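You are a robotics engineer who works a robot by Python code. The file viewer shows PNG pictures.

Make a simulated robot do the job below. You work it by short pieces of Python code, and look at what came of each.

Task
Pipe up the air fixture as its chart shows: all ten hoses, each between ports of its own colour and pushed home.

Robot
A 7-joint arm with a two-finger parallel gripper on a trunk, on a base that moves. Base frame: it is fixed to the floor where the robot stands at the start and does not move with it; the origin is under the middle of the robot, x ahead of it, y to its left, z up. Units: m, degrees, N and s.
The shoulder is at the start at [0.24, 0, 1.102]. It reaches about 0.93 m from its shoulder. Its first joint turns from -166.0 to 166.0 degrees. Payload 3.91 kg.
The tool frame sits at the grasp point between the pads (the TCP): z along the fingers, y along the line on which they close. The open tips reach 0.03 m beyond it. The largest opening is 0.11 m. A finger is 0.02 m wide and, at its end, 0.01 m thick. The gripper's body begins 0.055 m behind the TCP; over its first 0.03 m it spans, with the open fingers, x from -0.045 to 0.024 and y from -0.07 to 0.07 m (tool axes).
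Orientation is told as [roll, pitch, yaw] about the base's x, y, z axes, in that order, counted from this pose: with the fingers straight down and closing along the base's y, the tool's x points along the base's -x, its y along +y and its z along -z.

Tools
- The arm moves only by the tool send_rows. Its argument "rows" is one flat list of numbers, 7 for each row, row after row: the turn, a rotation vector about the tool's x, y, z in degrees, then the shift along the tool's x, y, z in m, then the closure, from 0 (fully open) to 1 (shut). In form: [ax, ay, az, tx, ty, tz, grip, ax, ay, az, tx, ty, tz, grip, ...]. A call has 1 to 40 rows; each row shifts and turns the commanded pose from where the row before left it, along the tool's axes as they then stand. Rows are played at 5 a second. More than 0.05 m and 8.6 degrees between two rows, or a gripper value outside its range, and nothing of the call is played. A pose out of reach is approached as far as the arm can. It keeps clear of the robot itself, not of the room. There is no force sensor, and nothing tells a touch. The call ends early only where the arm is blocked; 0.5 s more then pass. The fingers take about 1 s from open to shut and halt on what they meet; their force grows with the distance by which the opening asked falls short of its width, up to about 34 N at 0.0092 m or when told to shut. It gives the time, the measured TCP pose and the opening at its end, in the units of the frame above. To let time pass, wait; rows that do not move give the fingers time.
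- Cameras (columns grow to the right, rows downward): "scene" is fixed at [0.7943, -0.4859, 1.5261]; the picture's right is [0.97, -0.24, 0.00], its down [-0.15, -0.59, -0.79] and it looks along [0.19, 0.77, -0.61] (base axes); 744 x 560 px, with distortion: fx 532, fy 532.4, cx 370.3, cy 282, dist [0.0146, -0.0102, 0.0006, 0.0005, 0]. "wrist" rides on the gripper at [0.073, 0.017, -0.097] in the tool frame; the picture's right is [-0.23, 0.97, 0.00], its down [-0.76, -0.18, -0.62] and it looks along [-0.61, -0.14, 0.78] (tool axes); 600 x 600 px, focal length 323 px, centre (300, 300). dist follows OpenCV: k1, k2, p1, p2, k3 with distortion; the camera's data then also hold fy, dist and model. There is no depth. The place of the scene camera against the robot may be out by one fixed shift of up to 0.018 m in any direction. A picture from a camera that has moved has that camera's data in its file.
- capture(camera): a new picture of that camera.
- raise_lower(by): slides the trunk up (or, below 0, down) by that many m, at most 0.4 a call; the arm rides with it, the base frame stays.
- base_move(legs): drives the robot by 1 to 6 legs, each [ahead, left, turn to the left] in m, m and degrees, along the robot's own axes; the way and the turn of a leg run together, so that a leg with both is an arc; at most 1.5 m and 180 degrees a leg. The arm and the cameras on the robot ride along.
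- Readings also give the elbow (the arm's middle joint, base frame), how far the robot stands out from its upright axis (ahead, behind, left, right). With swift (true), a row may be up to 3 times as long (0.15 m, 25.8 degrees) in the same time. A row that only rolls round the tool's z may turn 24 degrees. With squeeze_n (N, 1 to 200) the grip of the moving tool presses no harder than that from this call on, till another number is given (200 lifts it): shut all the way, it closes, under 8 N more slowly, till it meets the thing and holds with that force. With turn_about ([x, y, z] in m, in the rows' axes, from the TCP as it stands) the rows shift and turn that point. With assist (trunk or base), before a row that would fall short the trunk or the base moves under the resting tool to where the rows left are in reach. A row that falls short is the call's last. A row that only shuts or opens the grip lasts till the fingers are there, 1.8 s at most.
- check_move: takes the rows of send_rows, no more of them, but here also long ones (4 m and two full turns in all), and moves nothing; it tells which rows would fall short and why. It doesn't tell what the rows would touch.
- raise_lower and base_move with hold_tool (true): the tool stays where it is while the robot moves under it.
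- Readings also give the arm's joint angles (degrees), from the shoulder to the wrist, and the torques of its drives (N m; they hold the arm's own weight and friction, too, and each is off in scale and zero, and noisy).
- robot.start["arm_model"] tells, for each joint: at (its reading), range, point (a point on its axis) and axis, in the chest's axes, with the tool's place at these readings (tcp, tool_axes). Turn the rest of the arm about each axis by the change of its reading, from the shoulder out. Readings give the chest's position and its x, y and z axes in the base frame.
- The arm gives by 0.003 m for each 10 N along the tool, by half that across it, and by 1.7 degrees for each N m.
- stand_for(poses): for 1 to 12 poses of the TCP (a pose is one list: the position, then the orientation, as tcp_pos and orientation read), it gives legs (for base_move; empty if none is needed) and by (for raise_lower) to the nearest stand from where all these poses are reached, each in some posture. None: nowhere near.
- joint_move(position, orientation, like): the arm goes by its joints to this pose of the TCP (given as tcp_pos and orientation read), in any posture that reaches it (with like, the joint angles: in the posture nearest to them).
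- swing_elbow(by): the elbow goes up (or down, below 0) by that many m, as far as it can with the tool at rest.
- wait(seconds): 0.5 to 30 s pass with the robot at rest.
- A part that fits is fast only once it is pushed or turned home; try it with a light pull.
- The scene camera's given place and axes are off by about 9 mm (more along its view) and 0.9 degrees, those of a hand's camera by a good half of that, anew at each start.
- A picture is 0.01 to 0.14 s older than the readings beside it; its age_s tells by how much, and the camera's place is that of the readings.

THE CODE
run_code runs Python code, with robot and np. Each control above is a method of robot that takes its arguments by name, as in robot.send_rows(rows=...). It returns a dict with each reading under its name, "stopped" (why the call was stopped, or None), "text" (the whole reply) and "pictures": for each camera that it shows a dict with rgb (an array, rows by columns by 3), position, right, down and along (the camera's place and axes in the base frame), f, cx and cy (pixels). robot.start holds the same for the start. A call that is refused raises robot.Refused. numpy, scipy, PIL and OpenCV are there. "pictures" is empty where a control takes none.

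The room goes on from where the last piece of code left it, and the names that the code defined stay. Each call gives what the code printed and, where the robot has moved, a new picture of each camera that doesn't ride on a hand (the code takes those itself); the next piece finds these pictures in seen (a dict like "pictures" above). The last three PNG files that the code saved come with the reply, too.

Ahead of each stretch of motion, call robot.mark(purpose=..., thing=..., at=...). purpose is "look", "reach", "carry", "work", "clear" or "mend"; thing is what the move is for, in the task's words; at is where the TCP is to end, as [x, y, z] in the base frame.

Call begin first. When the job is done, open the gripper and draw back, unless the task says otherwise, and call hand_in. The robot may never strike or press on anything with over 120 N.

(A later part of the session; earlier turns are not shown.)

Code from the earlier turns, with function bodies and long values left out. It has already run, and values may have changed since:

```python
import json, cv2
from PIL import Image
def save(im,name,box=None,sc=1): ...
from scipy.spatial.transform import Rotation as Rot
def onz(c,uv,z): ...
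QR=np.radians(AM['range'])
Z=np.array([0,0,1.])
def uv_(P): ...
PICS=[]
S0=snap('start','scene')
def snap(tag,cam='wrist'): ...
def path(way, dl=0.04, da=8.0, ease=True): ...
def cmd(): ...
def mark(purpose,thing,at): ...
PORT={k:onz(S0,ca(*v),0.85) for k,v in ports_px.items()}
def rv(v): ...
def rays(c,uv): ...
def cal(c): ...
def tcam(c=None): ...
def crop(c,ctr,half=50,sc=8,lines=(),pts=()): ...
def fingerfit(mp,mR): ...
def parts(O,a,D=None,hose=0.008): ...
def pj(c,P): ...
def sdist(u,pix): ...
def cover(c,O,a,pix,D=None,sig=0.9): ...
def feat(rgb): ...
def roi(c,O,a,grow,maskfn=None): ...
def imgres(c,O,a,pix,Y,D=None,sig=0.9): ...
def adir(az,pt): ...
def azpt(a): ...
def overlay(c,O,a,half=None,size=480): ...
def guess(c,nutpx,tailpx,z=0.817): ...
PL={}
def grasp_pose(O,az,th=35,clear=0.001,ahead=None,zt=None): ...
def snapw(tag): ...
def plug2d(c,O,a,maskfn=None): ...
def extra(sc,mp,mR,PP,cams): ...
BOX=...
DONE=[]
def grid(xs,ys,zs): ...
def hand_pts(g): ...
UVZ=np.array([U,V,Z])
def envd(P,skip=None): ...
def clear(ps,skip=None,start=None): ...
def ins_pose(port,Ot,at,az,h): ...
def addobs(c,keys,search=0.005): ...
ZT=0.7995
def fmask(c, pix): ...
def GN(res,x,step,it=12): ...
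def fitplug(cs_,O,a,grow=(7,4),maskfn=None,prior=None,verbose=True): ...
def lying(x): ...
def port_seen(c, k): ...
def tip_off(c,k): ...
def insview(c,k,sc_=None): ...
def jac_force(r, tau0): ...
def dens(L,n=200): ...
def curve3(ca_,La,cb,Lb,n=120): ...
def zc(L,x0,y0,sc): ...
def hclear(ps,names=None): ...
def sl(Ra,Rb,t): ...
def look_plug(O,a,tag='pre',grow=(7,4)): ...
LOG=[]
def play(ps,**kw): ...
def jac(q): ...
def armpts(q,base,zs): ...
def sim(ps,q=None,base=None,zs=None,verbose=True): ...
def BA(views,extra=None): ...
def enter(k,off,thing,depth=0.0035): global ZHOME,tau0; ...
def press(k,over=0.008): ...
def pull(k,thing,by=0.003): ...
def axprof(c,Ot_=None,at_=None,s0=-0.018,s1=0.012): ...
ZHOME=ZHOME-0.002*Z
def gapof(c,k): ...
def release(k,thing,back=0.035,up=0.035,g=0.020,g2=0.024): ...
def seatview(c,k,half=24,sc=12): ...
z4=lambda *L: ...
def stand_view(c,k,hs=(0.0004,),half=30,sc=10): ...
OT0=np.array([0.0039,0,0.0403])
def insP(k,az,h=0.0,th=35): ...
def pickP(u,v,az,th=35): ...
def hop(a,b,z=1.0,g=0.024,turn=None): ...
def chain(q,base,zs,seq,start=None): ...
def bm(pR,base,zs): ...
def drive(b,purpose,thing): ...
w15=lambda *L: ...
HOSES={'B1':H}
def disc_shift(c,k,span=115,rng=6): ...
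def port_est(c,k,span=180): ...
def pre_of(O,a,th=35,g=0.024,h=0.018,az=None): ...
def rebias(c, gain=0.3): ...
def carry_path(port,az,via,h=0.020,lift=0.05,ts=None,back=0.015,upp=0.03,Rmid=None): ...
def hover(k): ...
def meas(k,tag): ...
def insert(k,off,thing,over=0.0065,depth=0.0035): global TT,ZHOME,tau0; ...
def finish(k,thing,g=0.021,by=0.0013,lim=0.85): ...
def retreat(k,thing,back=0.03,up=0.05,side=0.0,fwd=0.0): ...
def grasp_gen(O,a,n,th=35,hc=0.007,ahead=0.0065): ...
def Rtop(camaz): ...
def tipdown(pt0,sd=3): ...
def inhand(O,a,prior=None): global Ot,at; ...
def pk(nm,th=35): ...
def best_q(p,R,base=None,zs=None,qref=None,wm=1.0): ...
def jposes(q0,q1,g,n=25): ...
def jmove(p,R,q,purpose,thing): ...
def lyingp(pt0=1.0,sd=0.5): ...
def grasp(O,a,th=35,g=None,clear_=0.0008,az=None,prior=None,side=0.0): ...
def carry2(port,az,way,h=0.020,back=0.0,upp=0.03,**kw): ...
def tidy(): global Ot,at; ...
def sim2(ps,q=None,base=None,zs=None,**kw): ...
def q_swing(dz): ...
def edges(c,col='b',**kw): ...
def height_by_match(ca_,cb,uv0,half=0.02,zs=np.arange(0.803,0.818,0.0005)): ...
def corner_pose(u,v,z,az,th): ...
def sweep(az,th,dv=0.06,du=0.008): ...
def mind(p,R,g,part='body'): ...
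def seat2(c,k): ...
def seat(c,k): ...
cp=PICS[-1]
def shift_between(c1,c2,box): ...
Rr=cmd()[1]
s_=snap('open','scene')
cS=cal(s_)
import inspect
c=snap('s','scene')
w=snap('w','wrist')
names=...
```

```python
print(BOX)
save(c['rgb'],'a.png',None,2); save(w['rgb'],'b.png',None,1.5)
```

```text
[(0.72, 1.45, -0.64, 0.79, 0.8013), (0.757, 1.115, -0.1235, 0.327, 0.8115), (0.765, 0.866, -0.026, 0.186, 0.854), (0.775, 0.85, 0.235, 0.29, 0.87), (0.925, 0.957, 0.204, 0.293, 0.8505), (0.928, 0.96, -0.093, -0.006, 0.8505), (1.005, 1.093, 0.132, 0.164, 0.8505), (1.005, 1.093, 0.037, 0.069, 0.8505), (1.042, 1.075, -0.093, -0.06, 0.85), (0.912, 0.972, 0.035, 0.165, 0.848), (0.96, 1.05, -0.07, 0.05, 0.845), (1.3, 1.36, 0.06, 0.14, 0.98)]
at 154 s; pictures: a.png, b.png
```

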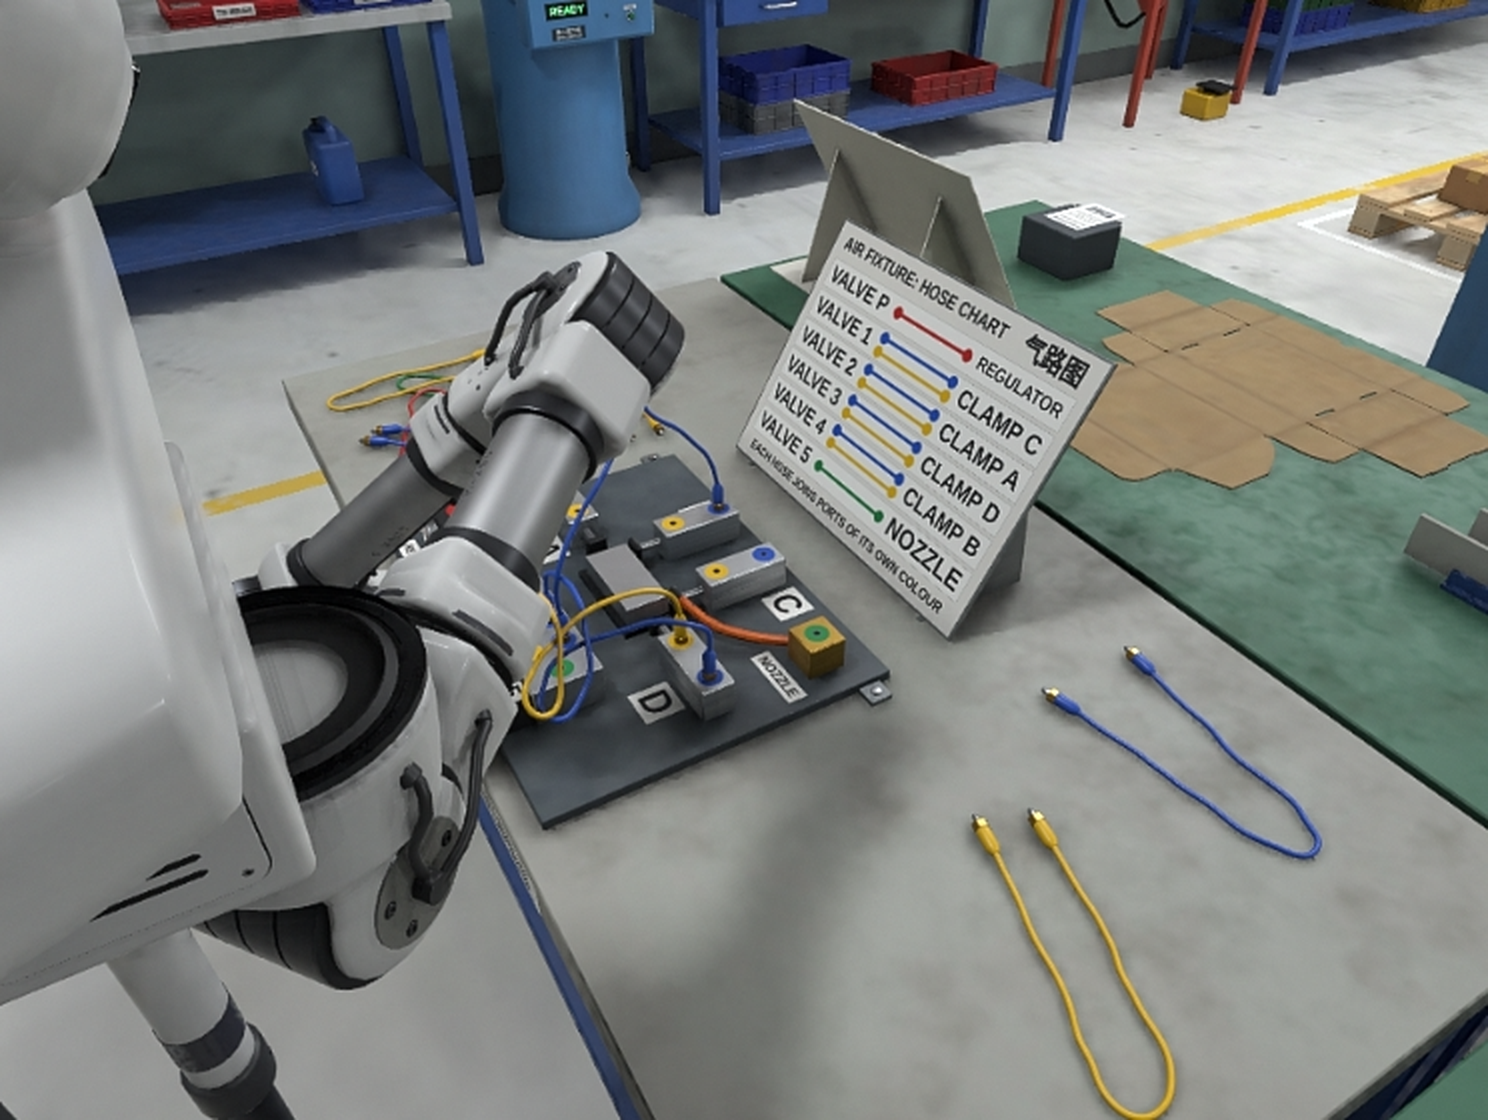

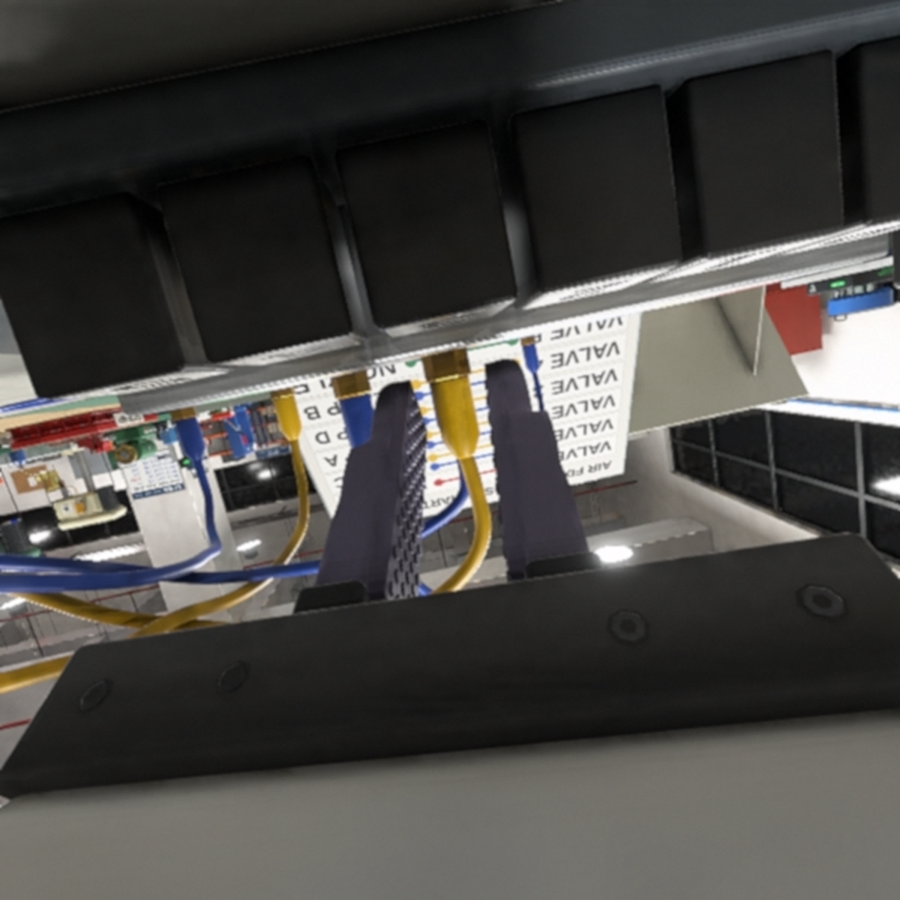

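```python
print(type(PICS),len(PICS))
it=PICS.items() if isinstance(PICS,dict) else enumerate(PICS)
for k,p in it:
    if p['cam']=='scene': print(k,p.get('tag'),p.get('t'),end=' | ')
print(PICS[0].keys() if not isinstance(PICS,dict) else list(PICS.values())[0].keys())
print(np.degrees(QR).round())
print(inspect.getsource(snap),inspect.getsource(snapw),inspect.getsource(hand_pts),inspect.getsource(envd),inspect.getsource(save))
print(HOSES.keys())
```

```text
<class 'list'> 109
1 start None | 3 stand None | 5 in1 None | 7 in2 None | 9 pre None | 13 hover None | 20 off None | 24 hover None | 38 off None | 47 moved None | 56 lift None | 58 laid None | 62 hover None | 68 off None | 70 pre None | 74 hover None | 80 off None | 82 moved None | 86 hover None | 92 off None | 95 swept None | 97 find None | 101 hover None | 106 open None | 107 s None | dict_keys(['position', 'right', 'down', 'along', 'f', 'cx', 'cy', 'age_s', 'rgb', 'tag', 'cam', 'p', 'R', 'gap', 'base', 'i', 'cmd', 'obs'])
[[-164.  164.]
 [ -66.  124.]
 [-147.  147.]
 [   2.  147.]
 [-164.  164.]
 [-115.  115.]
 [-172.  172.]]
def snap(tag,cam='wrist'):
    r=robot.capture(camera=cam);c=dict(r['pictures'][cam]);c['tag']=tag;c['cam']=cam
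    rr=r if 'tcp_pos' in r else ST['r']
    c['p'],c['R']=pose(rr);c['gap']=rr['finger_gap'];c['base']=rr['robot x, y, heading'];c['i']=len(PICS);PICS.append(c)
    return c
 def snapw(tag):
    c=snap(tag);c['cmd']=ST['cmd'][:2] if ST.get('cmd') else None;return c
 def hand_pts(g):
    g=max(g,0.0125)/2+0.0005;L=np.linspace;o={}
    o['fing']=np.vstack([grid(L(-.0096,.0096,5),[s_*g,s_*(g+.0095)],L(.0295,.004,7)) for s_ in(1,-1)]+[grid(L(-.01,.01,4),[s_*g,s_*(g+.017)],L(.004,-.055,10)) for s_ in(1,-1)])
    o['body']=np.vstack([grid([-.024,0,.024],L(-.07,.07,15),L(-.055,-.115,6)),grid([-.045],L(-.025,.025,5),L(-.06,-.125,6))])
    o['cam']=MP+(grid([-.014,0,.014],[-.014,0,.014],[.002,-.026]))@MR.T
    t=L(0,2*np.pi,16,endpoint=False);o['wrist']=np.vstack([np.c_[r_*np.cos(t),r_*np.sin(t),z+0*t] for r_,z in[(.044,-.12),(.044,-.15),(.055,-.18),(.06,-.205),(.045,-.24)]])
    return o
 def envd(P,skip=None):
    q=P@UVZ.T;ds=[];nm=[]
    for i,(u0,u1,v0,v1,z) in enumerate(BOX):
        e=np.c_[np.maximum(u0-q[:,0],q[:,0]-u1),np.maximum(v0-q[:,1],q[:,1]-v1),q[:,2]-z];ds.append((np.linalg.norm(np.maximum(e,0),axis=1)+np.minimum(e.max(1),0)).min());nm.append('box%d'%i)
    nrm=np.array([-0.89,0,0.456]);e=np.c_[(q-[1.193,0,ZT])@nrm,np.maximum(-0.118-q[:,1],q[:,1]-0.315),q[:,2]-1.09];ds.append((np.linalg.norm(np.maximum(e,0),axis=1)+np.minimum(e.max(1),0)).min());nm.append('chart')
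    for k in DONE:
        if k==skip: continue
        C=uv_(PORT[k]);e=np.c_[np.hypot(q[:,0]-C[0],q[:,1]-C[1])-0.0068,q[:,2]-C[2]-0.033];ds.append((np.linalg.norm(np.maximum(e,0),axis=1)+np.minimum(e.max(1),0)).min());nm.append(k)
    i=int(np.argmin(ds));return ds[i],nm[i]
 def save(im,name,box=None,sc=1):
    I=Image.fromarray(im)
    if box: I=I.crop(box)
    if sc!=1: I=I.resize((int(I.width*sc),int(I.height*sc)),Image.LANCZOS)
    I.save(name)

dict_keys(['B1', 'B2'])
at 154 s; pictures: none, as the robot has not moved
```

```python
def mosaic(idx,box=(160,150,680,560),sc=1.2,n=3):
    T=[]
    for i in idx:
        I=np.array(Image.fromarray(PICS[i]['rgb']).crop(box).resize((int((box[2]-box[0])*sc),int((box[3]-box[1])*sc)),Image.LANCZOS)).copy()
        cv2.putText(I,'%d %s'%(i,PICS[i]['tag']),(5,20),0,0.7,(255,0,0),2);T.append(I)
    while len(T)%n: T.append(T[0]*0)
    return np.vstack([np.hstack(T[i:i+n]) for i in range(0,len(T),n)])
save(mosaic([1,13,20,38,62,68]),'a.png');save(mosaic([74,80,86,92,95,97]),'b.png')
save(PICS[1]['rgb'],'c.png',(130,150,400,300),5)
```

```text
at 154 s; pictures: a.png, b.png, c.png
```

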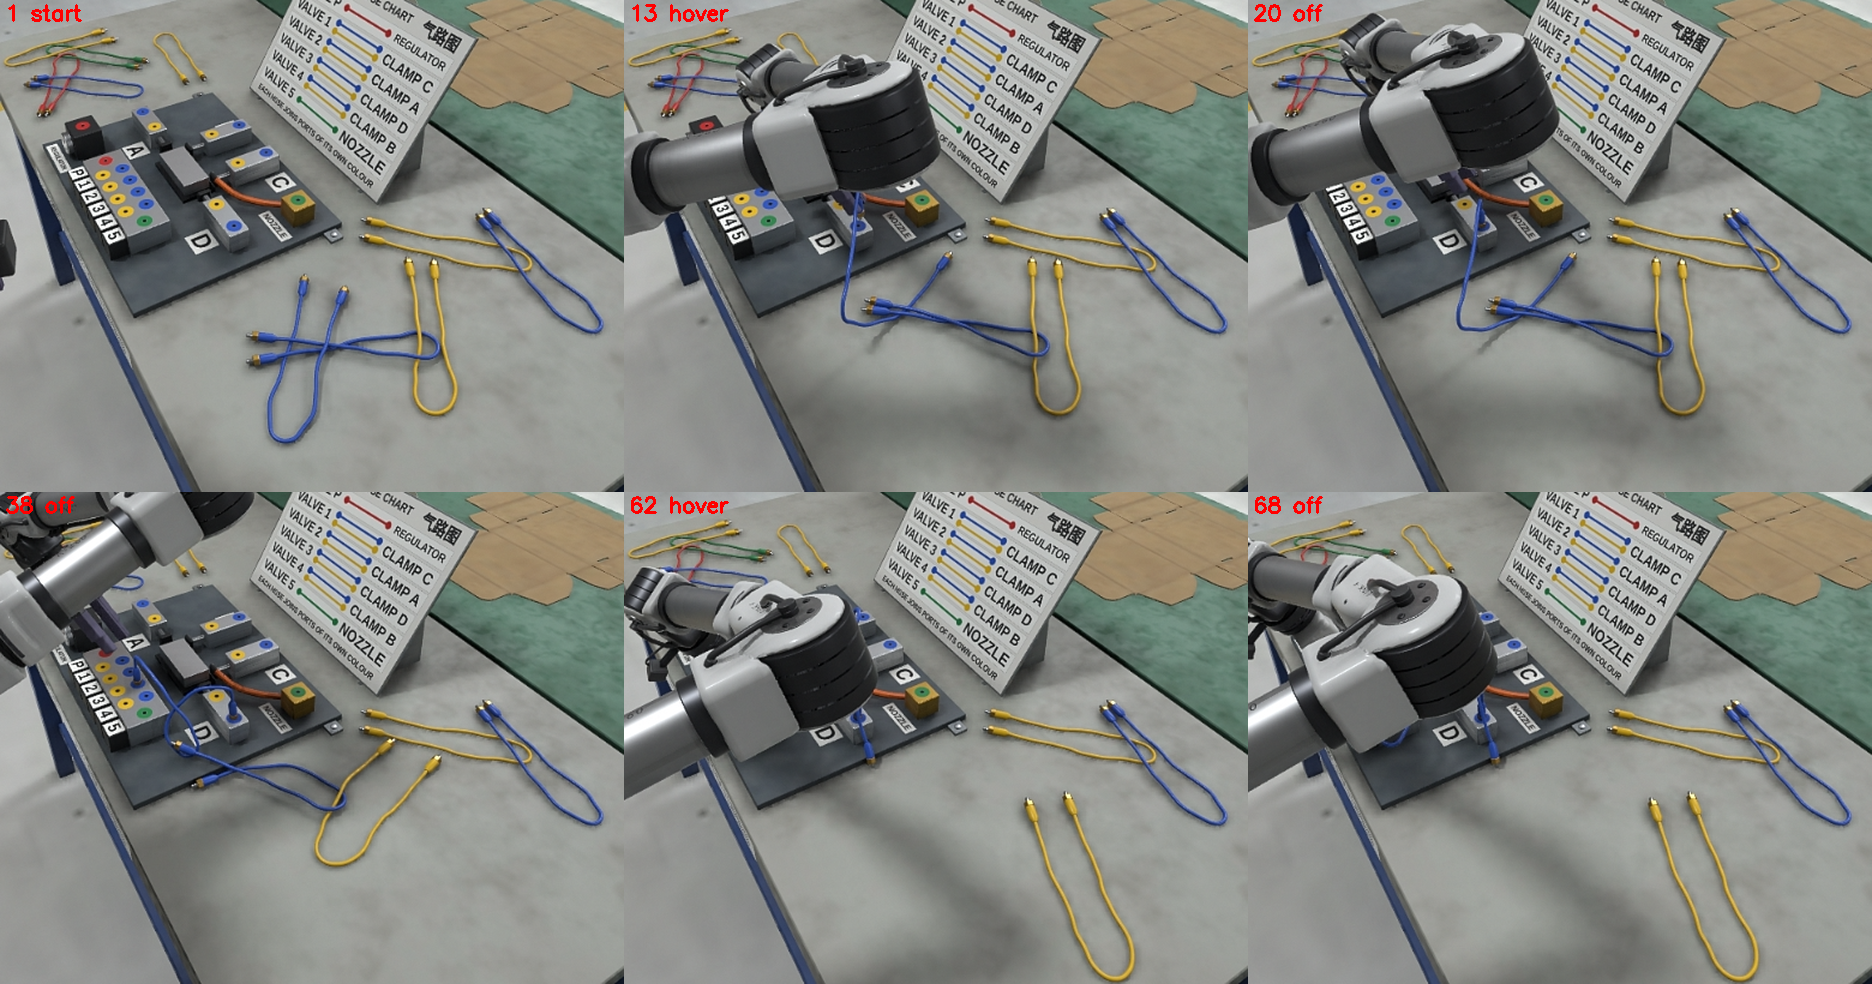

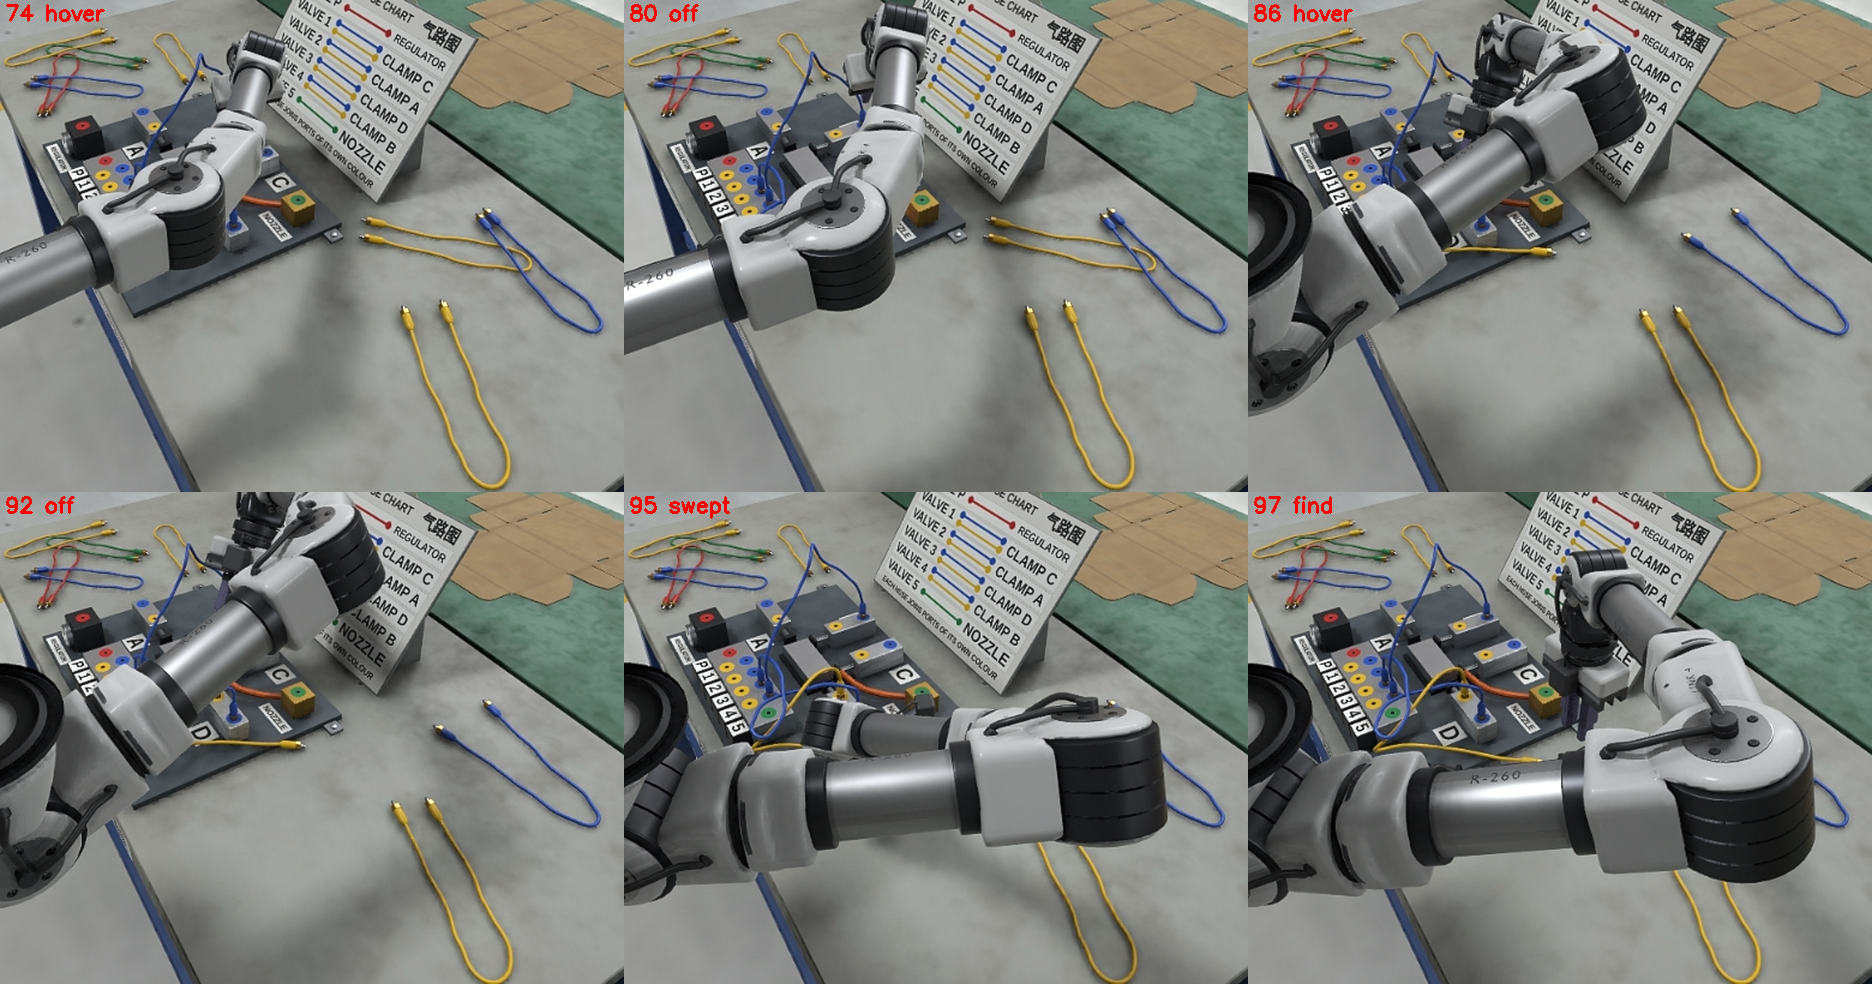

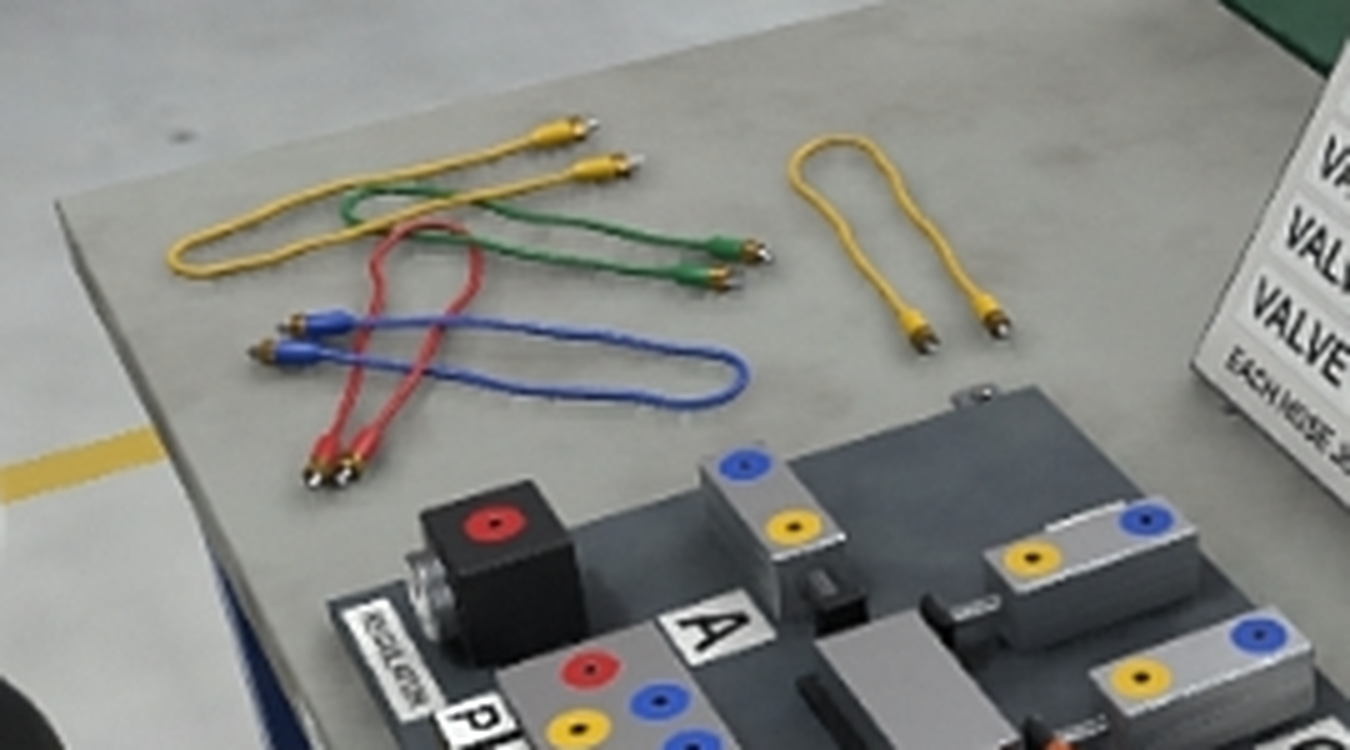

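```python
import time
from scipy.linalg import cho_factor,cho_solve
RP=dict(Lg=0.10,mp=0.15,gj=1.0,mu=0.6)
def skw(v):
    S=np.zeros(v.shape[:-1]+(3,3));S[...,0,1]=-v[...,2];S[...,0,2]=v[...,1];S[...,1,0]=v[...,2];S[...,1,2]=-v[...,0];S[...,2,0]=-v[...,1];S[...,2,1]=v[...,0];return S
def expm3(w):
    t=np.linalg.norm(w,axis=1)[:,None,None]+1e-12;K=skw(w);return np.eye(3)+np.sin(t)/t*K+(1-np.cos(t))/t**2*K@K
def logm3(R):
    v=np.c_[R[:,2,1]-R[:,1,2],R[:,0,2]-R[:,2,0],R[:,1,0]-R[:,0,1]]/2;s=np.linalg.norm(v,axis=1)+1e-12;c=(np.trace(R,axis1=1,axis2=2)-1)/2;return v*(np.arctan2(s,c)/s)[:,None]
def boxsd(q,C,H):
    # q (n,3), boxes centre C (m,3), half H (m,3) -> dist (n,m), normal (n,m,3)
    d=q[:,None]-C;e=abs(d)-H;o=np.maximum(e,0);no=np.linalg.norm(o,axis=2);mx=e.max(2)
    n=np.where((no>0)[...,None],o/(no[...,None]+1e-12),e==mx[...,None])*np.sign(d);return no+np.minimum(mx,0),n
def mkbox(L): L=np.array(L,float);return (L[:,0::2]+L[:,1::2])/2,(L[:,1::2]-L[:,0::2])/2
EB=[(0.725,1.45,-0.62,0.78,0.70,ZT),(0.757,1.115,-0.1235,0.327,0.7,0.8115)]+[(b[0],b[1],b[2],b[3],0.7,b[4]-0.002) for b in BOX[2:10]]
HB=mkbox([(-.024,.024,-.07,.07,-.115,-.055),(-.045,.09,-.03,.035,-.125,-.08),(-.05,.05,-.05,.05,-.24,-.115)])
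CHn=np.array([-0.89,0,0.456]);CHR=np.c_[CHn,[0,1,0],np.cross(CHn,[0,1,0])*-1];CHR[:,2]*=np.sign(CHR[2,2]);CHB=mkbox([(-.02,0,-.118,.315,0,.32)])
class Rod:
    def __init__(s,P,rest=None):
        # P: nodes (uvz) nutfaceA, tailA, ..., tailB, nutfaceB, lying flat
        s.l=np.linalg.norm(np.diff(P,axis=0),axis=1);s.R=s.frames(P);s.x0=P[0].copy();Rr=s.frames(P if rest is None else rest);s.K0=Rr[:-1].transpose(0,2,1)@Rr[1:]
        s.N=None;s.done=[];s.others=[];M=len(s.l)
        s.si=np.r_[np.repeat(np.arange(1,M),2),M-1];s.sf=np.r_[np.tile([.5,1.],M-1),1.28];s.rad=np.full(len(s.si),0.0026);s.rad[-4:-1]=0.0062
        s.W=(np.arange(M)[None]<s.si[:,None])*1.0;s.W[np.arange(len(s.si)),s.si]=s.sf
    @staticmethod
    def frames(P):
        t=np.diff(P,axis=0)*[1,1,0];t/=np.linalg.norm(t,axis=1)[:,None];x=np.tile([0,0,1.],(len(t),1));return np.stack([x,np.cross(t,x),t],2)
    def copy(s):
        import copy;return copy.deepcopy(s)
    def nodes(s): return s.x0+np.vstack([np.zeros(3),np.cumsum(s.R[:,:,2]*s.l[:,None],0)])
    def flip(s):
        P=s.nodes();Fm=np.diag([1.,-1,-1]);s.x0=P[-1];s.l=s.l[::-1].copy();s.R=s.R[::-1]@Fm;s.K0=Fm@s.K0[::-1].transpose(0,2,1)@Fm;s.N=None
    def contacts(s,X,hand):
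        D,Nn=boxsd(X,*s.EB);d2,n2=boxsd((X-[1.193,0,ZT])@CHR,*CHB);D=[D,d2];Nn=[Nn,n2@CHR.T];K=[np.ones(D[0].shape[1]+1)]
        if hand is not None:
            p,R,g=hand;g=max(g,0.012)/2;C,H=mkbox([(-.01,.01,g,g+.013,-.055,.028),(-.01,.01,-g-.013,-g,-.055,.028)]);d3,n3=boxsd((X-p)@R,np.vstack([C,HB[0]]),np.vstack([H,HB[1]]));D.append(d3);Nn.append(n3@R.T);K.append(np.ones(5)*0.3)
        for H in s.others:
            a=H[:-1];b=H[1:]-a;t=np.clip(((X[:,None]-a)*b).sum(2)/(b*b).sum(1),0,1);v=X[:,None]-a-t[...,None]*b;d=np.linalg.norm(v,axis=2);j=d.argmin(1);i=np.arange(len(X))
            D.append((d[i,j]-0.0045)[:,None]);Nn.append((v[i,j]/(d[i,j][:,None]+1e-9))[:,None]);K.append([0.2])
        return np.hstack(D)-s.rad[:,None],np.concatenate(Nn,1),np.concatenate(K)
    def step(s,x0,R0_,hand=None,end=None,it=6,visc=1.0):
        M=len(s.l);EI=RP['Lg']**3;lb=np.r_[s.l[1]/2*1.5,(s.l[1:-2]+s.l[2:-1])/2,s.l[-2]/2*1.5];kk=EI/lb[:,None]*[1,1,RP['gj']];m=s.l[s.si]/2;m[-3:]=[RP['mp']*.45,RP['mp']*.55,0]
        s.EB=mkbox(EB+[(uv_(PORT[k])[0]-.006,uv_(PORT[k])[0]+.006,uv_(PORT[k])[1]-.006,uv_(PORT[k])[1]+.006,.7,PORT[k][2]+.03) for k in s.done])
        pts=lambda R:s.x0+s.W@(R[:,:,2]*s.l[:,None]);Xp=pts(s.R);kc=400.;cv=0.25*visc
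        D,Nn,Kc=s.contacts(Xp,None);ne=s.EB[0].shape[0]+1;pen=np.maximum(-D[:,:ne],0)*kc;Fn=np.minimum(pen.sum(1),0.5)*RP['mu'];eps=2e-4
        s.x0=x0.copy();s.R[0]=R0_;Dm=np.eye(M)[1:]-np.eye(M)[:-1]
        def en(R):
            X=pts(R);r=logm3(s.K0.transpose(0,2,1)@R[:-1].transpose(0,2,1)@R[1:]);D,Nn,Kc=s.contacts(X,hand);pn=np.maximum(-D,0);dx=X-Xp;nd=np.sqrt((dx**2).sum(1)+eps**2)
            E=.5*(kk*r*r).sum()+(m*X[:,2]).sum()+.5*kc*(Kc*pn*pn).sum()+(Fn*nd).sum()+.5*cv*(dx**2).sum();ee=None
            if end is not None: ee=(X[-2]-end[0],logm3((R[-1]@end[1].T)[None])[0]);E+=.5*3e3*(ee[0]**2).sum()+.5*3*(ee[1]**2).sum()
            return E,X,r,pn,Nn,Kc,dx,nd,ee,D
        cur_=en(s.R)
        for _ in range(it):
            E,X,r,pn,Nn,Kc,dx,nd,ee,D=cur_;w=Fn/nd+cv;G=w[:,None]*dx-kc*((Kc*pn)[...,None]*Nn).sum(1);G[:,2]+=m
            A=w[:,None,None]*np.eye(3)+kc*np.einsum('ij,ija,ijb->iab',Kc*(D<2e-5),Nn,Nn)
            if ee: G[-2]+=3e3*ee[0];A[-2]+=3e3*np.eye(3)
            e=s.R[:,:,2]*s.l[:,None];S=-skw(e);Fi=s.W.T@G;g=np.cross(e,Fi);J=(s.W[:,None,:,None]*S.transpose(1,0,2)[None]).reshape(len(X),3,3*M)
            H=J.reshape(-1,3*M).T@(A@J).reshape(-1,3*M);Kw=(s.R[1:]*kk[:,None,:])@s.R[1:].transpose(0,2,1);tq=np.einsum('iab,ib->ia',s.R[1:],kk*r);g+=Dm.T@tq
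            H4=H.reshape(M,3,M,3);i=np.arange(M-1);H4[i,:,i,:]+=Kw;H4[i+1,:,i+1,:]+=Kw;H4[i,:,i+1,:]-=Kw;H4[i+1,:,i,:]-=Kw;i=np.arange(M);H4[i,:,i,:]+=(np.maximum(-(e*Fi).sum(1),0)+1e-4)[:,None,None]*np.eye(3)
            if ee: g[-1]+=3*ee[1];H4[-1,:,-1,:]+=3*np.eye(3)
            d=np.r_[0,0,0,-np.linalg.solve(H[3:,3:],g.ravel()[3:])].reshape(M,3);al=min(1,0.25/(abs(d).max()+1e-12))
            for ls in range(7):
                Rn=expm3(al*d)@s.R;nw=en(Rn)
                if nw[0]<E: s.R=Rn;cur_=nw;break
                al*=0.4
            else: break
            if al==1 and abs(d).max()<2e-4: break
        s.Fend=None if end is None else 3e3*cur_[8][0]
def uvR(R): return UVZ@R
def toolseq(ps,dl=0.006,da=3.):
    out=[]
    for (p0,R0_,g0),(p1,R1,g1) in zip(ps[:-1],ps[1:]):
        w=Rot.from_matrix(R0_.T@R1).as_rotvec();n=int(max(1,np.ceil(np.linalg.norm(p1-p0)/dl),np.ceil(np.degrees(np.linalg.norm(w))/da)))
        for t in np.arange(1,n+1)/n: out.append((uv_(p0+t*(p1-p0)),uvR(R0_@rv(w*t)),g0+t*(g1-g0)))
    return out
def rod_carry(r,ps,both=False,settle=10,keep=None):
    # the hand at ps[0] holds end 0 (both=False) or the far end with end 0 fixed (both=True)
    p,R=uv_(ps[0][0]),uvR(ps[0][1]);P=r.nodes();xo=R.T@((P[-1] if both else P[0])-p);Ro=R.T@(r.R[-1] if both else r.R[0]);seq=toolseq(ps);seq+=[seq[-1]]*settle
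    for k,(p,R,g) in enumerate(seq):
        if both: r.step(r.x0,r.R[0],(p,R,0),(p+R@xo,R@Ro))
        else: r.step(p+R@xo,R@Ro,(p,R,0))
        if keep is not None: keep.append(r.nodes())
    return r
def rod_free(r,n=30,both=False):
    end=(r.nodes()[-1],r.R[-1].copy()) if both else None
    for _ in range(n): r.step(r.x0,r.R[0],None,end)
    return r
def rod_end(r):
    P=r.nodes();t=r.R[-1][:,2];return P[-1].round(3),round(np.degrees(np.arctan2(t[1],t[0]))),round(np.degrees(np.arcsin(t[2])))
def rod_from(c,L,n=20,z=None):
    # L: pixels along the hose from one nut face to the other
    P=np.array([uv_(onz(c,p,z or ZT+0.004)) for p in L]);P=dens(P,400);s=np.r_[0,np.cumsum(np.linalg.norm(np.diff(P,axis=0),axis=1))]
    ss=np.r_[0,np.linspace(0.032,s[-1]-0.032,n+1),s[-1]];P=np.array([np.interp(ss,s,P[:,k]) for k in range(3)]).T;P[:,2]=ZT+0.0062;print('length',round(s[-1],3));return P
for i,l in enumerate(LOG): print(i,len(l['ps']),uv_(l['st'][0]).round(2),'->',uv_(l['ps'][-1][0]).round(2),round(l['ps'][-1][2],3),end='\n' if len(l['ps'])>3 or True else '')
save(S0['rgb'],'a.png',(340,300,680,540),5)
```

```text
0 18 [ 0.92 -0.05  0.95] -> [ 1.02 -0.18  0.84] 0.024
1 5 [ 1.02 -0.18  0.84] -> [ 1.02 -0.18  0.83] 0.0
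2 19 [ 1.02 -0.18  0.83] -> [0.83 0.08 0.91] 0.0
3 6 [0.83 0.08 0.91] -> [0.83 0.08 0.89] 0.0
4 5 [0.83 0.08 0.89] -> [0.83 0.08 0.88] 0.0
5 4 [0.83 0.08 0.88] -> [0.83 0.08 0.89] 0.0
6 1 [0.83 0.08 0.89] -> [0.83 0.08 0.89] 0
7 6 [0.83 0.08 0.89] -> [0.83 0.08 0.88] 0.0
8 1 [0.83 0.08 0.88] -> [0.83 0.08 0.88] 0
9 1 [0.83 0.08 0.88] -> [0.83 0.08 0.88] 0
10 2 [0.83 0.08 0.88] -> [0.83 0.08 0.89] 0.0
11 1 [0.83 0.08 0.89] -> [0.83 0.08 0.89] 0.0
12 8 [0.83 0.08 0.89] -> [0.83 0.08 0.88] 0.0
13 1 [0.83 0.08 0.88] -> [0.83 0.08 0.87] 0
14 2 [0.83 0.08 0.87] -> [0.83 0.08 0.88] 0.0
15 5 [0.83 0.08 0.88] -> [0.82 0.1  0.95] 0.024
16 5 [0.82 0.1  0.95] -> [0.83 0.08 0.89] 0.024
17 1 [0.83 0.08 0.89] -> [0.83 0.08 0.89] 0
18 2 [0.83 0.08 0.89] -> [0.83 0.08 0.88] 0.0
19 1 [0.83 0.08 0.88] -> [0.83 0.08 0.89] 0
20 1 [0.83 0.08 0.89] -> [0.83 0.08 0.89] 0.021
21 5 [0.83 0.08 0.89] -> [0.82 0.1  1.  ] 0.021
22 14 [ 0.69 -0.07  1.  ] -> [ 0.92 -0.1   0.89] 0.022
23 5 [ 0.92 -0.1   0.89] -> [ 0.93 -0.09  0.89] 0
24 2 [ 0.93 -0.09  0.89] -> [ 0.93 -0.09  0.88] 0.0
25 1 [ 0.93 -0.09  0.88] -> [ 0.93 -0.09  0.88] 0
26 2 [ 0.93 -0.09  0.88] -> [ 0.93 -0.09  0.89] 0.0
27 1 [ 0.93 -0.09  0.89] -> [ 0.93 -0.09  0.89] 0.022
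28 15 [ 0.93 -0.09  0.89] -> [ 0.97 -0.22  0.86] 0.028
29 5 [ 0.97 -0.22  0.86] -> [ 0.97 -0.22  0.83] 0
30 18 [ 0.97 -0.22  0.83] -> [ 1.07 -0.41  1.09] 0.0
31 20 [ 1.07 -0.41  1.09] -> [ 0.85 -0.44  0.84] 0.026
32 8 [ 0.85 -0.44  0.84] -> [ 0.86 -0.29  0.84] 0.026
33 5 [ 0.86 -0.29  0.84] -> [ 0.86 -0.29  0.83] 0.0
34 19 [ 0.86 -0.29  0.83] -> [0.83 0.03 0.91] 0.0
35 6 [0.83 0.03 0.91] -> [0.83 0.03 0.9 ] 0.0
36 5 [0.83 0.03 0.9 ] -> [0.83 0.03 0.88] 0.0
37 2 [0.83 0.03 0.88] -> [0.83 0.03 0.89] 0.0
38 1 [0.83 0.03 0.89] -> [0.83 0.03 0.89] 0.019
39 4 [0.83 0.03 0.89] -> [0.79 0.03 0.96] 0.019
40 33 [0.79 0.03 0.96] -> [ 0.94 -0.15  0.87] 0.026
41 5 [ 0.94 -0.15  0.87] -> [ 0.94 -0.13  0.85] 0.026
42 1 [ 0.94 -0.13  0.85] -> [ 0.94 -0.13  0.85] 0
43 13 [ 0.94 -0.13  0.85] -> [1.07 0.13 0.9 ] 0.0
44 6 [1.07 0.13 0.9 ] -> [1.07 0.13 0.89] 0.0
45 5 [1.07 0.13 0.89] -> [1.07 0.13 0.88] 0.0
46 2 [1.07 0.13 0.88] -> [1.07 0.13 0.89] 0.0
47 1 [1.07 0.13 0.89] -> [1.07 0.13 0.89] 0.021
48 6 [1.07 0.13 0.89] -> [1.05 0.05 0.98] 0.021
49 6 [ 1.16 -0.2   0.99] -> [ 1.18 -0.16  0.84] 0.024
50 5 [ 1.18 -0.16  0.84] -> [ 1.18 -0.16  0.83] 0.0
51 22 [ 1.18 -0.16  0.83] -> [ 0.96 -0.01  0.91] 0.0
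52 6 [ 0.96 -0.01  0.91] -> [ 0.96 -0.01  0.89] 0.0
53 5 [ 0.96 -0.01  0.89] -> [ 0.96 -0.01  0.88] 0.0
54 2 [ 0.96 -0.01  0.88] -> [ 0.96 -0.01  0.89] 0.0
55 1 [ 0.96 -0.01  0.89] -> [ 0.96 -0.01  0.89] 0.021
56 5 [ 0.96 -0.01  0.89] -> [0.99 0.   0.98] 0.021
57 10 [0.99 0.   0.98] -> [ 1.   -0.13  0.86] 0.021
58 10 [ 1.   -0.13  0.86] -> [ 0.99 -0.19  0.83] 0.021
59 7 [ 0.99 -0.19  0.83] -> [ 1.02 -0.21  0.93] 0.021
60 8 [ 1.02 -0.21  0.93] -> [ 0.97 -0.16  0.85] 0.021
61 5 [ 0.97 -0.16  0.85] -> [ 0.97 -0.15  0.83] 0
62 34 [ 0.97 -0.15  0.83] -> [0.79 0.06 0.9 ] 0.0
63 6 [0.79 0.06 0.9 ] -> [0.79 0.06 0.89] 0.0
64 5 [0.79 0.06 0.89] -> [0.79 0.06 0.87] 0.0
65 2 [0.79 0.06 0.87] -> [0.79 0.06 0.88] 0.0
66 1 [0.79 0.06 0.88] -> [0.79 0.06 0.88] 0.02
at 154 s; pictures: a.png
```

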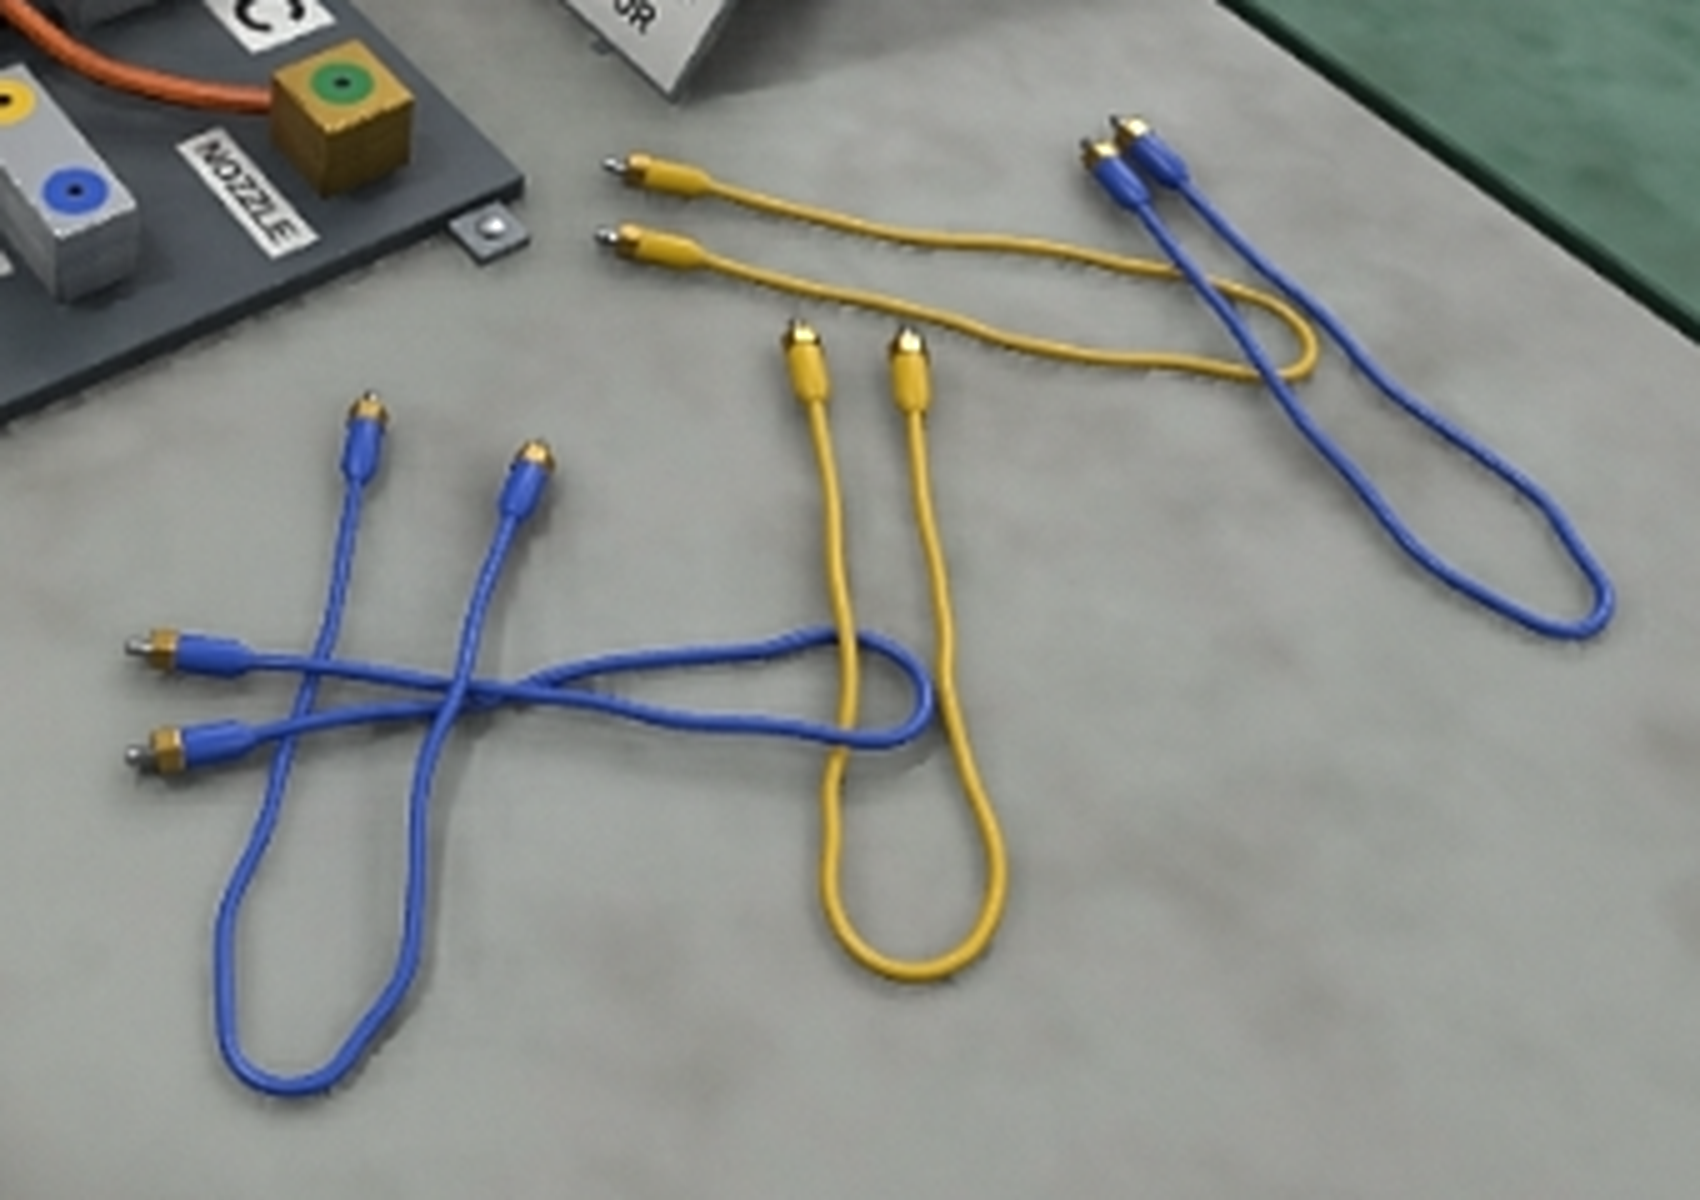

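```python
cS0=cal(S0);z5=lambda *L:zc(L,340,300,5)
PY2=rod_from(cS0,z5((620,238),(708,261),(800,283),(900,308),(1000,342),(1100,360),(1200,367),(1270,376),(1300,370),(1310,345),(1285,308),(1230,287),(1150,265),(1030,245),(930,236),(820,210),(713,186),(628,168)))
PY1=rod_from(cS0,z5((801,332),(818,405),(832,490),(836,580),(848,660),(846,740),(832,790),(829,880),(850,945),(915,971),(975,940),(997,870),(978,790),(945,690),(942,600),(920,500),(913,415),(908,338)))
PB3=rod_from(cS0,z5((1094,150),(1143,205),(1200,285),(1260,360),(1330,460),(1400,540),(1480,595),(1570,633),(1605,605),(1590,565),(1540,495),(1470,440),(1380,375),(1310,300),(1240,245),(1183,183),(1125,125)))
PB2=rod_from(cS0,z5((152,650),(252,660),(350,668),(470,687),(580,700),(680,722),(780,727),(870,741),(915,715),(910,670),(850,635),(770,648),(680,655),(590,668),(500,697),(380,713),(255,736),(152,752)))
def draw(c,curves,box=(160,150,680,560),sc=1.2,txt=''):
    I=np.array(Image.fromarray(c['rgb']).crop(box).resize((int((box[2]-box[0])*sc),int((box[3]-box[1])*sc)),Image.LANCZOS)).copy();cc=cal(c)
    for P,col in curves:
        Pw=P@UVZ;ok=(Pw-cc['position'])@cc['along']>0.03
        if ok.sum()<2: continue
        u=(pj(cc,Pw[ok])-box[:2]+.5)*sc-.5;cv2.polylines(I,[np.int32(u*16)],False,col,1,cv2.LINE_AA,4);cv2.circle(I,tuple(np.int32(u[-1]).tolist()),3,col,1)
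    cv2.putText(I,txt,(5,20),0,0.6,(255,0,0),2);return I
def lps(i,j): return [LOG[i]['st']]+sum([list(LOG[k]['ps']) for k in range(i,j+1)],[])
print(PY2[0],PY2[-1],uv_(LOG[51]['st'][0]),uv_(LOG[51]['st'][1][:,2]))
def held(P,st):
    p,R=uv_(st[0]),uvR(st[1]);O=p+R@OT0;return np.linalg.norm(P[0]-O),np.linalg.norm(P[-1]-O)
print(held(PY2,LOG[51]['st']))
t0=time.time();P=PY2 if held(PY2,LOG[51]['st'])[0]<held(PY2,LOG[51]['st'])[1] else PY2[::-1].copy()
r=Rod(P);rod_free(r,5);rod_carry(r,lps(51,51));print(rod_end(r),time.time()-t0)
save(draw(PICS[86],[(r.nodes(),(255,0,0))],sc=2),'a.png')
```

```text
length 0.521
length 0.527
length 0.524
length 0.515
[ 1.1314 -0.1596  0.8057] [ 1.1575 -0.1308  0.8057] [ 1.1787 -0.1613  0.8251] [-0.5381  0.6176 -0.5736]
(np.float64(0.03468905961393314), np.float64(0.0043933182881953255))
(array([ 1.127, -0.15 ,  0.806]), -11, 0) 1.5903165340423584
at 154 s; pictures: a.png
```

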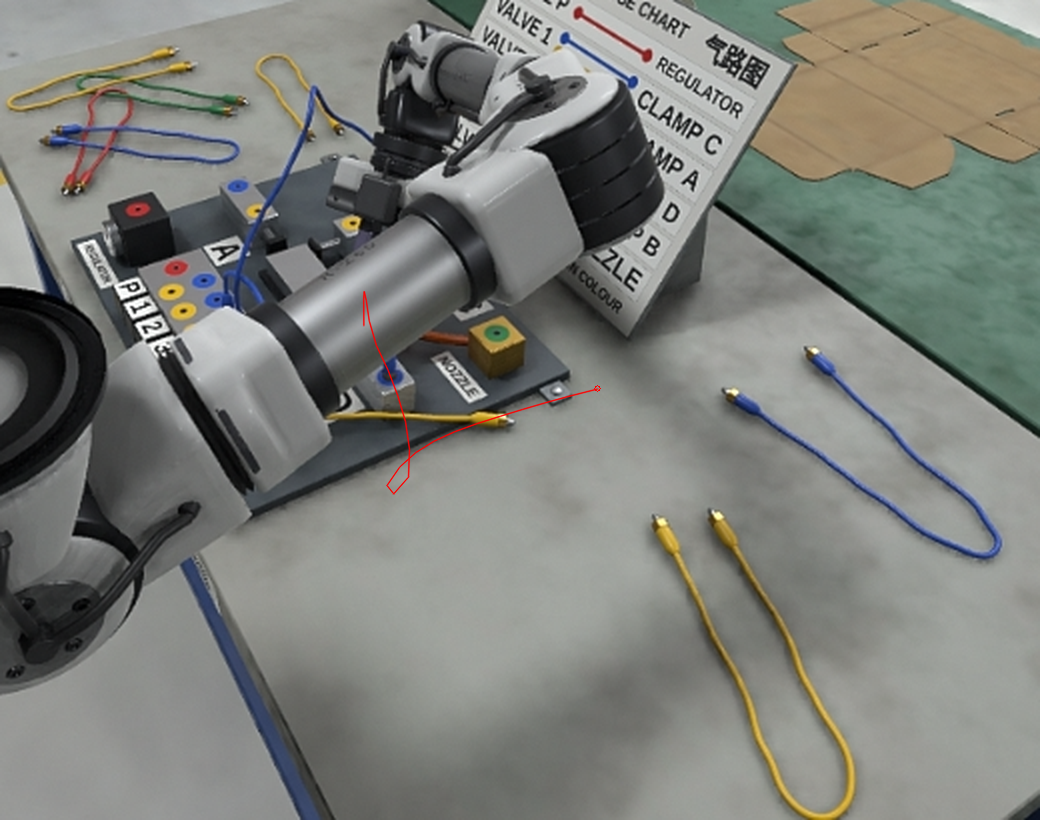

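```python
save(np.hstack([draw(PICS[i],[],box=(200,220,540,480),sc=2.2,txt=str(i)) for i in (58,68)]),'a.png')
save(np.hstack([draw(PICS[i],[],box=(200,220,540,480),sc=2.2,txt=str(i)) for i in (86,97)]),'b.png')
save(np.hstack([draw(PICS[i],[],box=(160,0,744,560),sc=1.4,txt=str(i)) for i in (56,70)]),'c.png')
print(np.array([uv_(p) for p in HOSES['B2']]).round(3)[::3]);print(np.array([uv_(p) for p in HOSES['B1']]).round(3)[::3])
for i in (34,43,62): print(i,uv_(LOG[i]['st'][0]),uvR(LOG[i]['st'][1]).T.round(2).tolist(),uvR(LOG[i]['ps'][-1][1]).T.round(2).tolist())
```

```text
[[ 0.875 -0.095  0.826]
 [ 0.891 -0.122  0.827]
 [ 0.901 -0.152  0.837]
 [ 0.921 -0.181  0.834]
 [ 0.946 -0.202  0.82 ]
 [ 0.97  -0.222  0.805]
 [ 0.988 -0.253  0.805]
 [ 1.017 -0.259  0.808]
 [ 1.022 -0.227  0.8  ]
 [ 1.01  -0.194  0.8  ]
 [ 0.989 -0.167  0.805]
 [ 0.957 -0.151  0.806]
 [ 0.924 -0.14   0.808]
 [ 0.889 -0.133  0.807]]
[[ 0.945 -0.074  0.887]
 [ 0.933 -0.072  0.909]
 [ 0.909 -0.062  0.914]
 [ 0.888 -0.051  0.905]
 [ 0.873 -0.043  0.885]
 [ 0.858 -0.041  0.864]
 [ 0.846 -0.048  0.842]
 [ 0.848 -0.067  0.825]
 [ 0.865 -0.081  0.815]
 [ 0.879 -0.082  0.836]
 [ 0.878 -0.067  0.858]
 [ 0.87  -0.05   0.875]
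 [ 0.862 -0.031  0.891]
 [ 0.864 -0.008  0.898]]
34 [ 0.8598 -0.2887  0.8251] [[0.05, 0.57, 0.82], [1.0, -0.08, -0.0], [0.07, 0.82, -0.57]] [[-0.83, -0.04, -0.55], [-0.05, 1.0, 0.0], [0.55, 0.03, -0.84]]
43 [ 0.9357 -0.1304  0.8492] [[-0.05, -0.99, -0.12], [-1.0, 0.05, -0.0], [0.01, 0.12, -0.99]] [[-0.18, -0.77, -0.62], [-0.97, 0.24, -0.02], [0.16, 0.6, -0.79]]
62 [ 0.9737 -0.1514  0.8326] [[0.73, -0.56, 0.39], [-0.61, -0.79, -0.0], [0.31, -0.24, -0.92]] [[-0.45, -0.08, -0.89], [-0.17, 0.98, -0.0], [0.87, 0.15, -0.46]]
at 154 s; pictures: a.png, b.png, c.png
```

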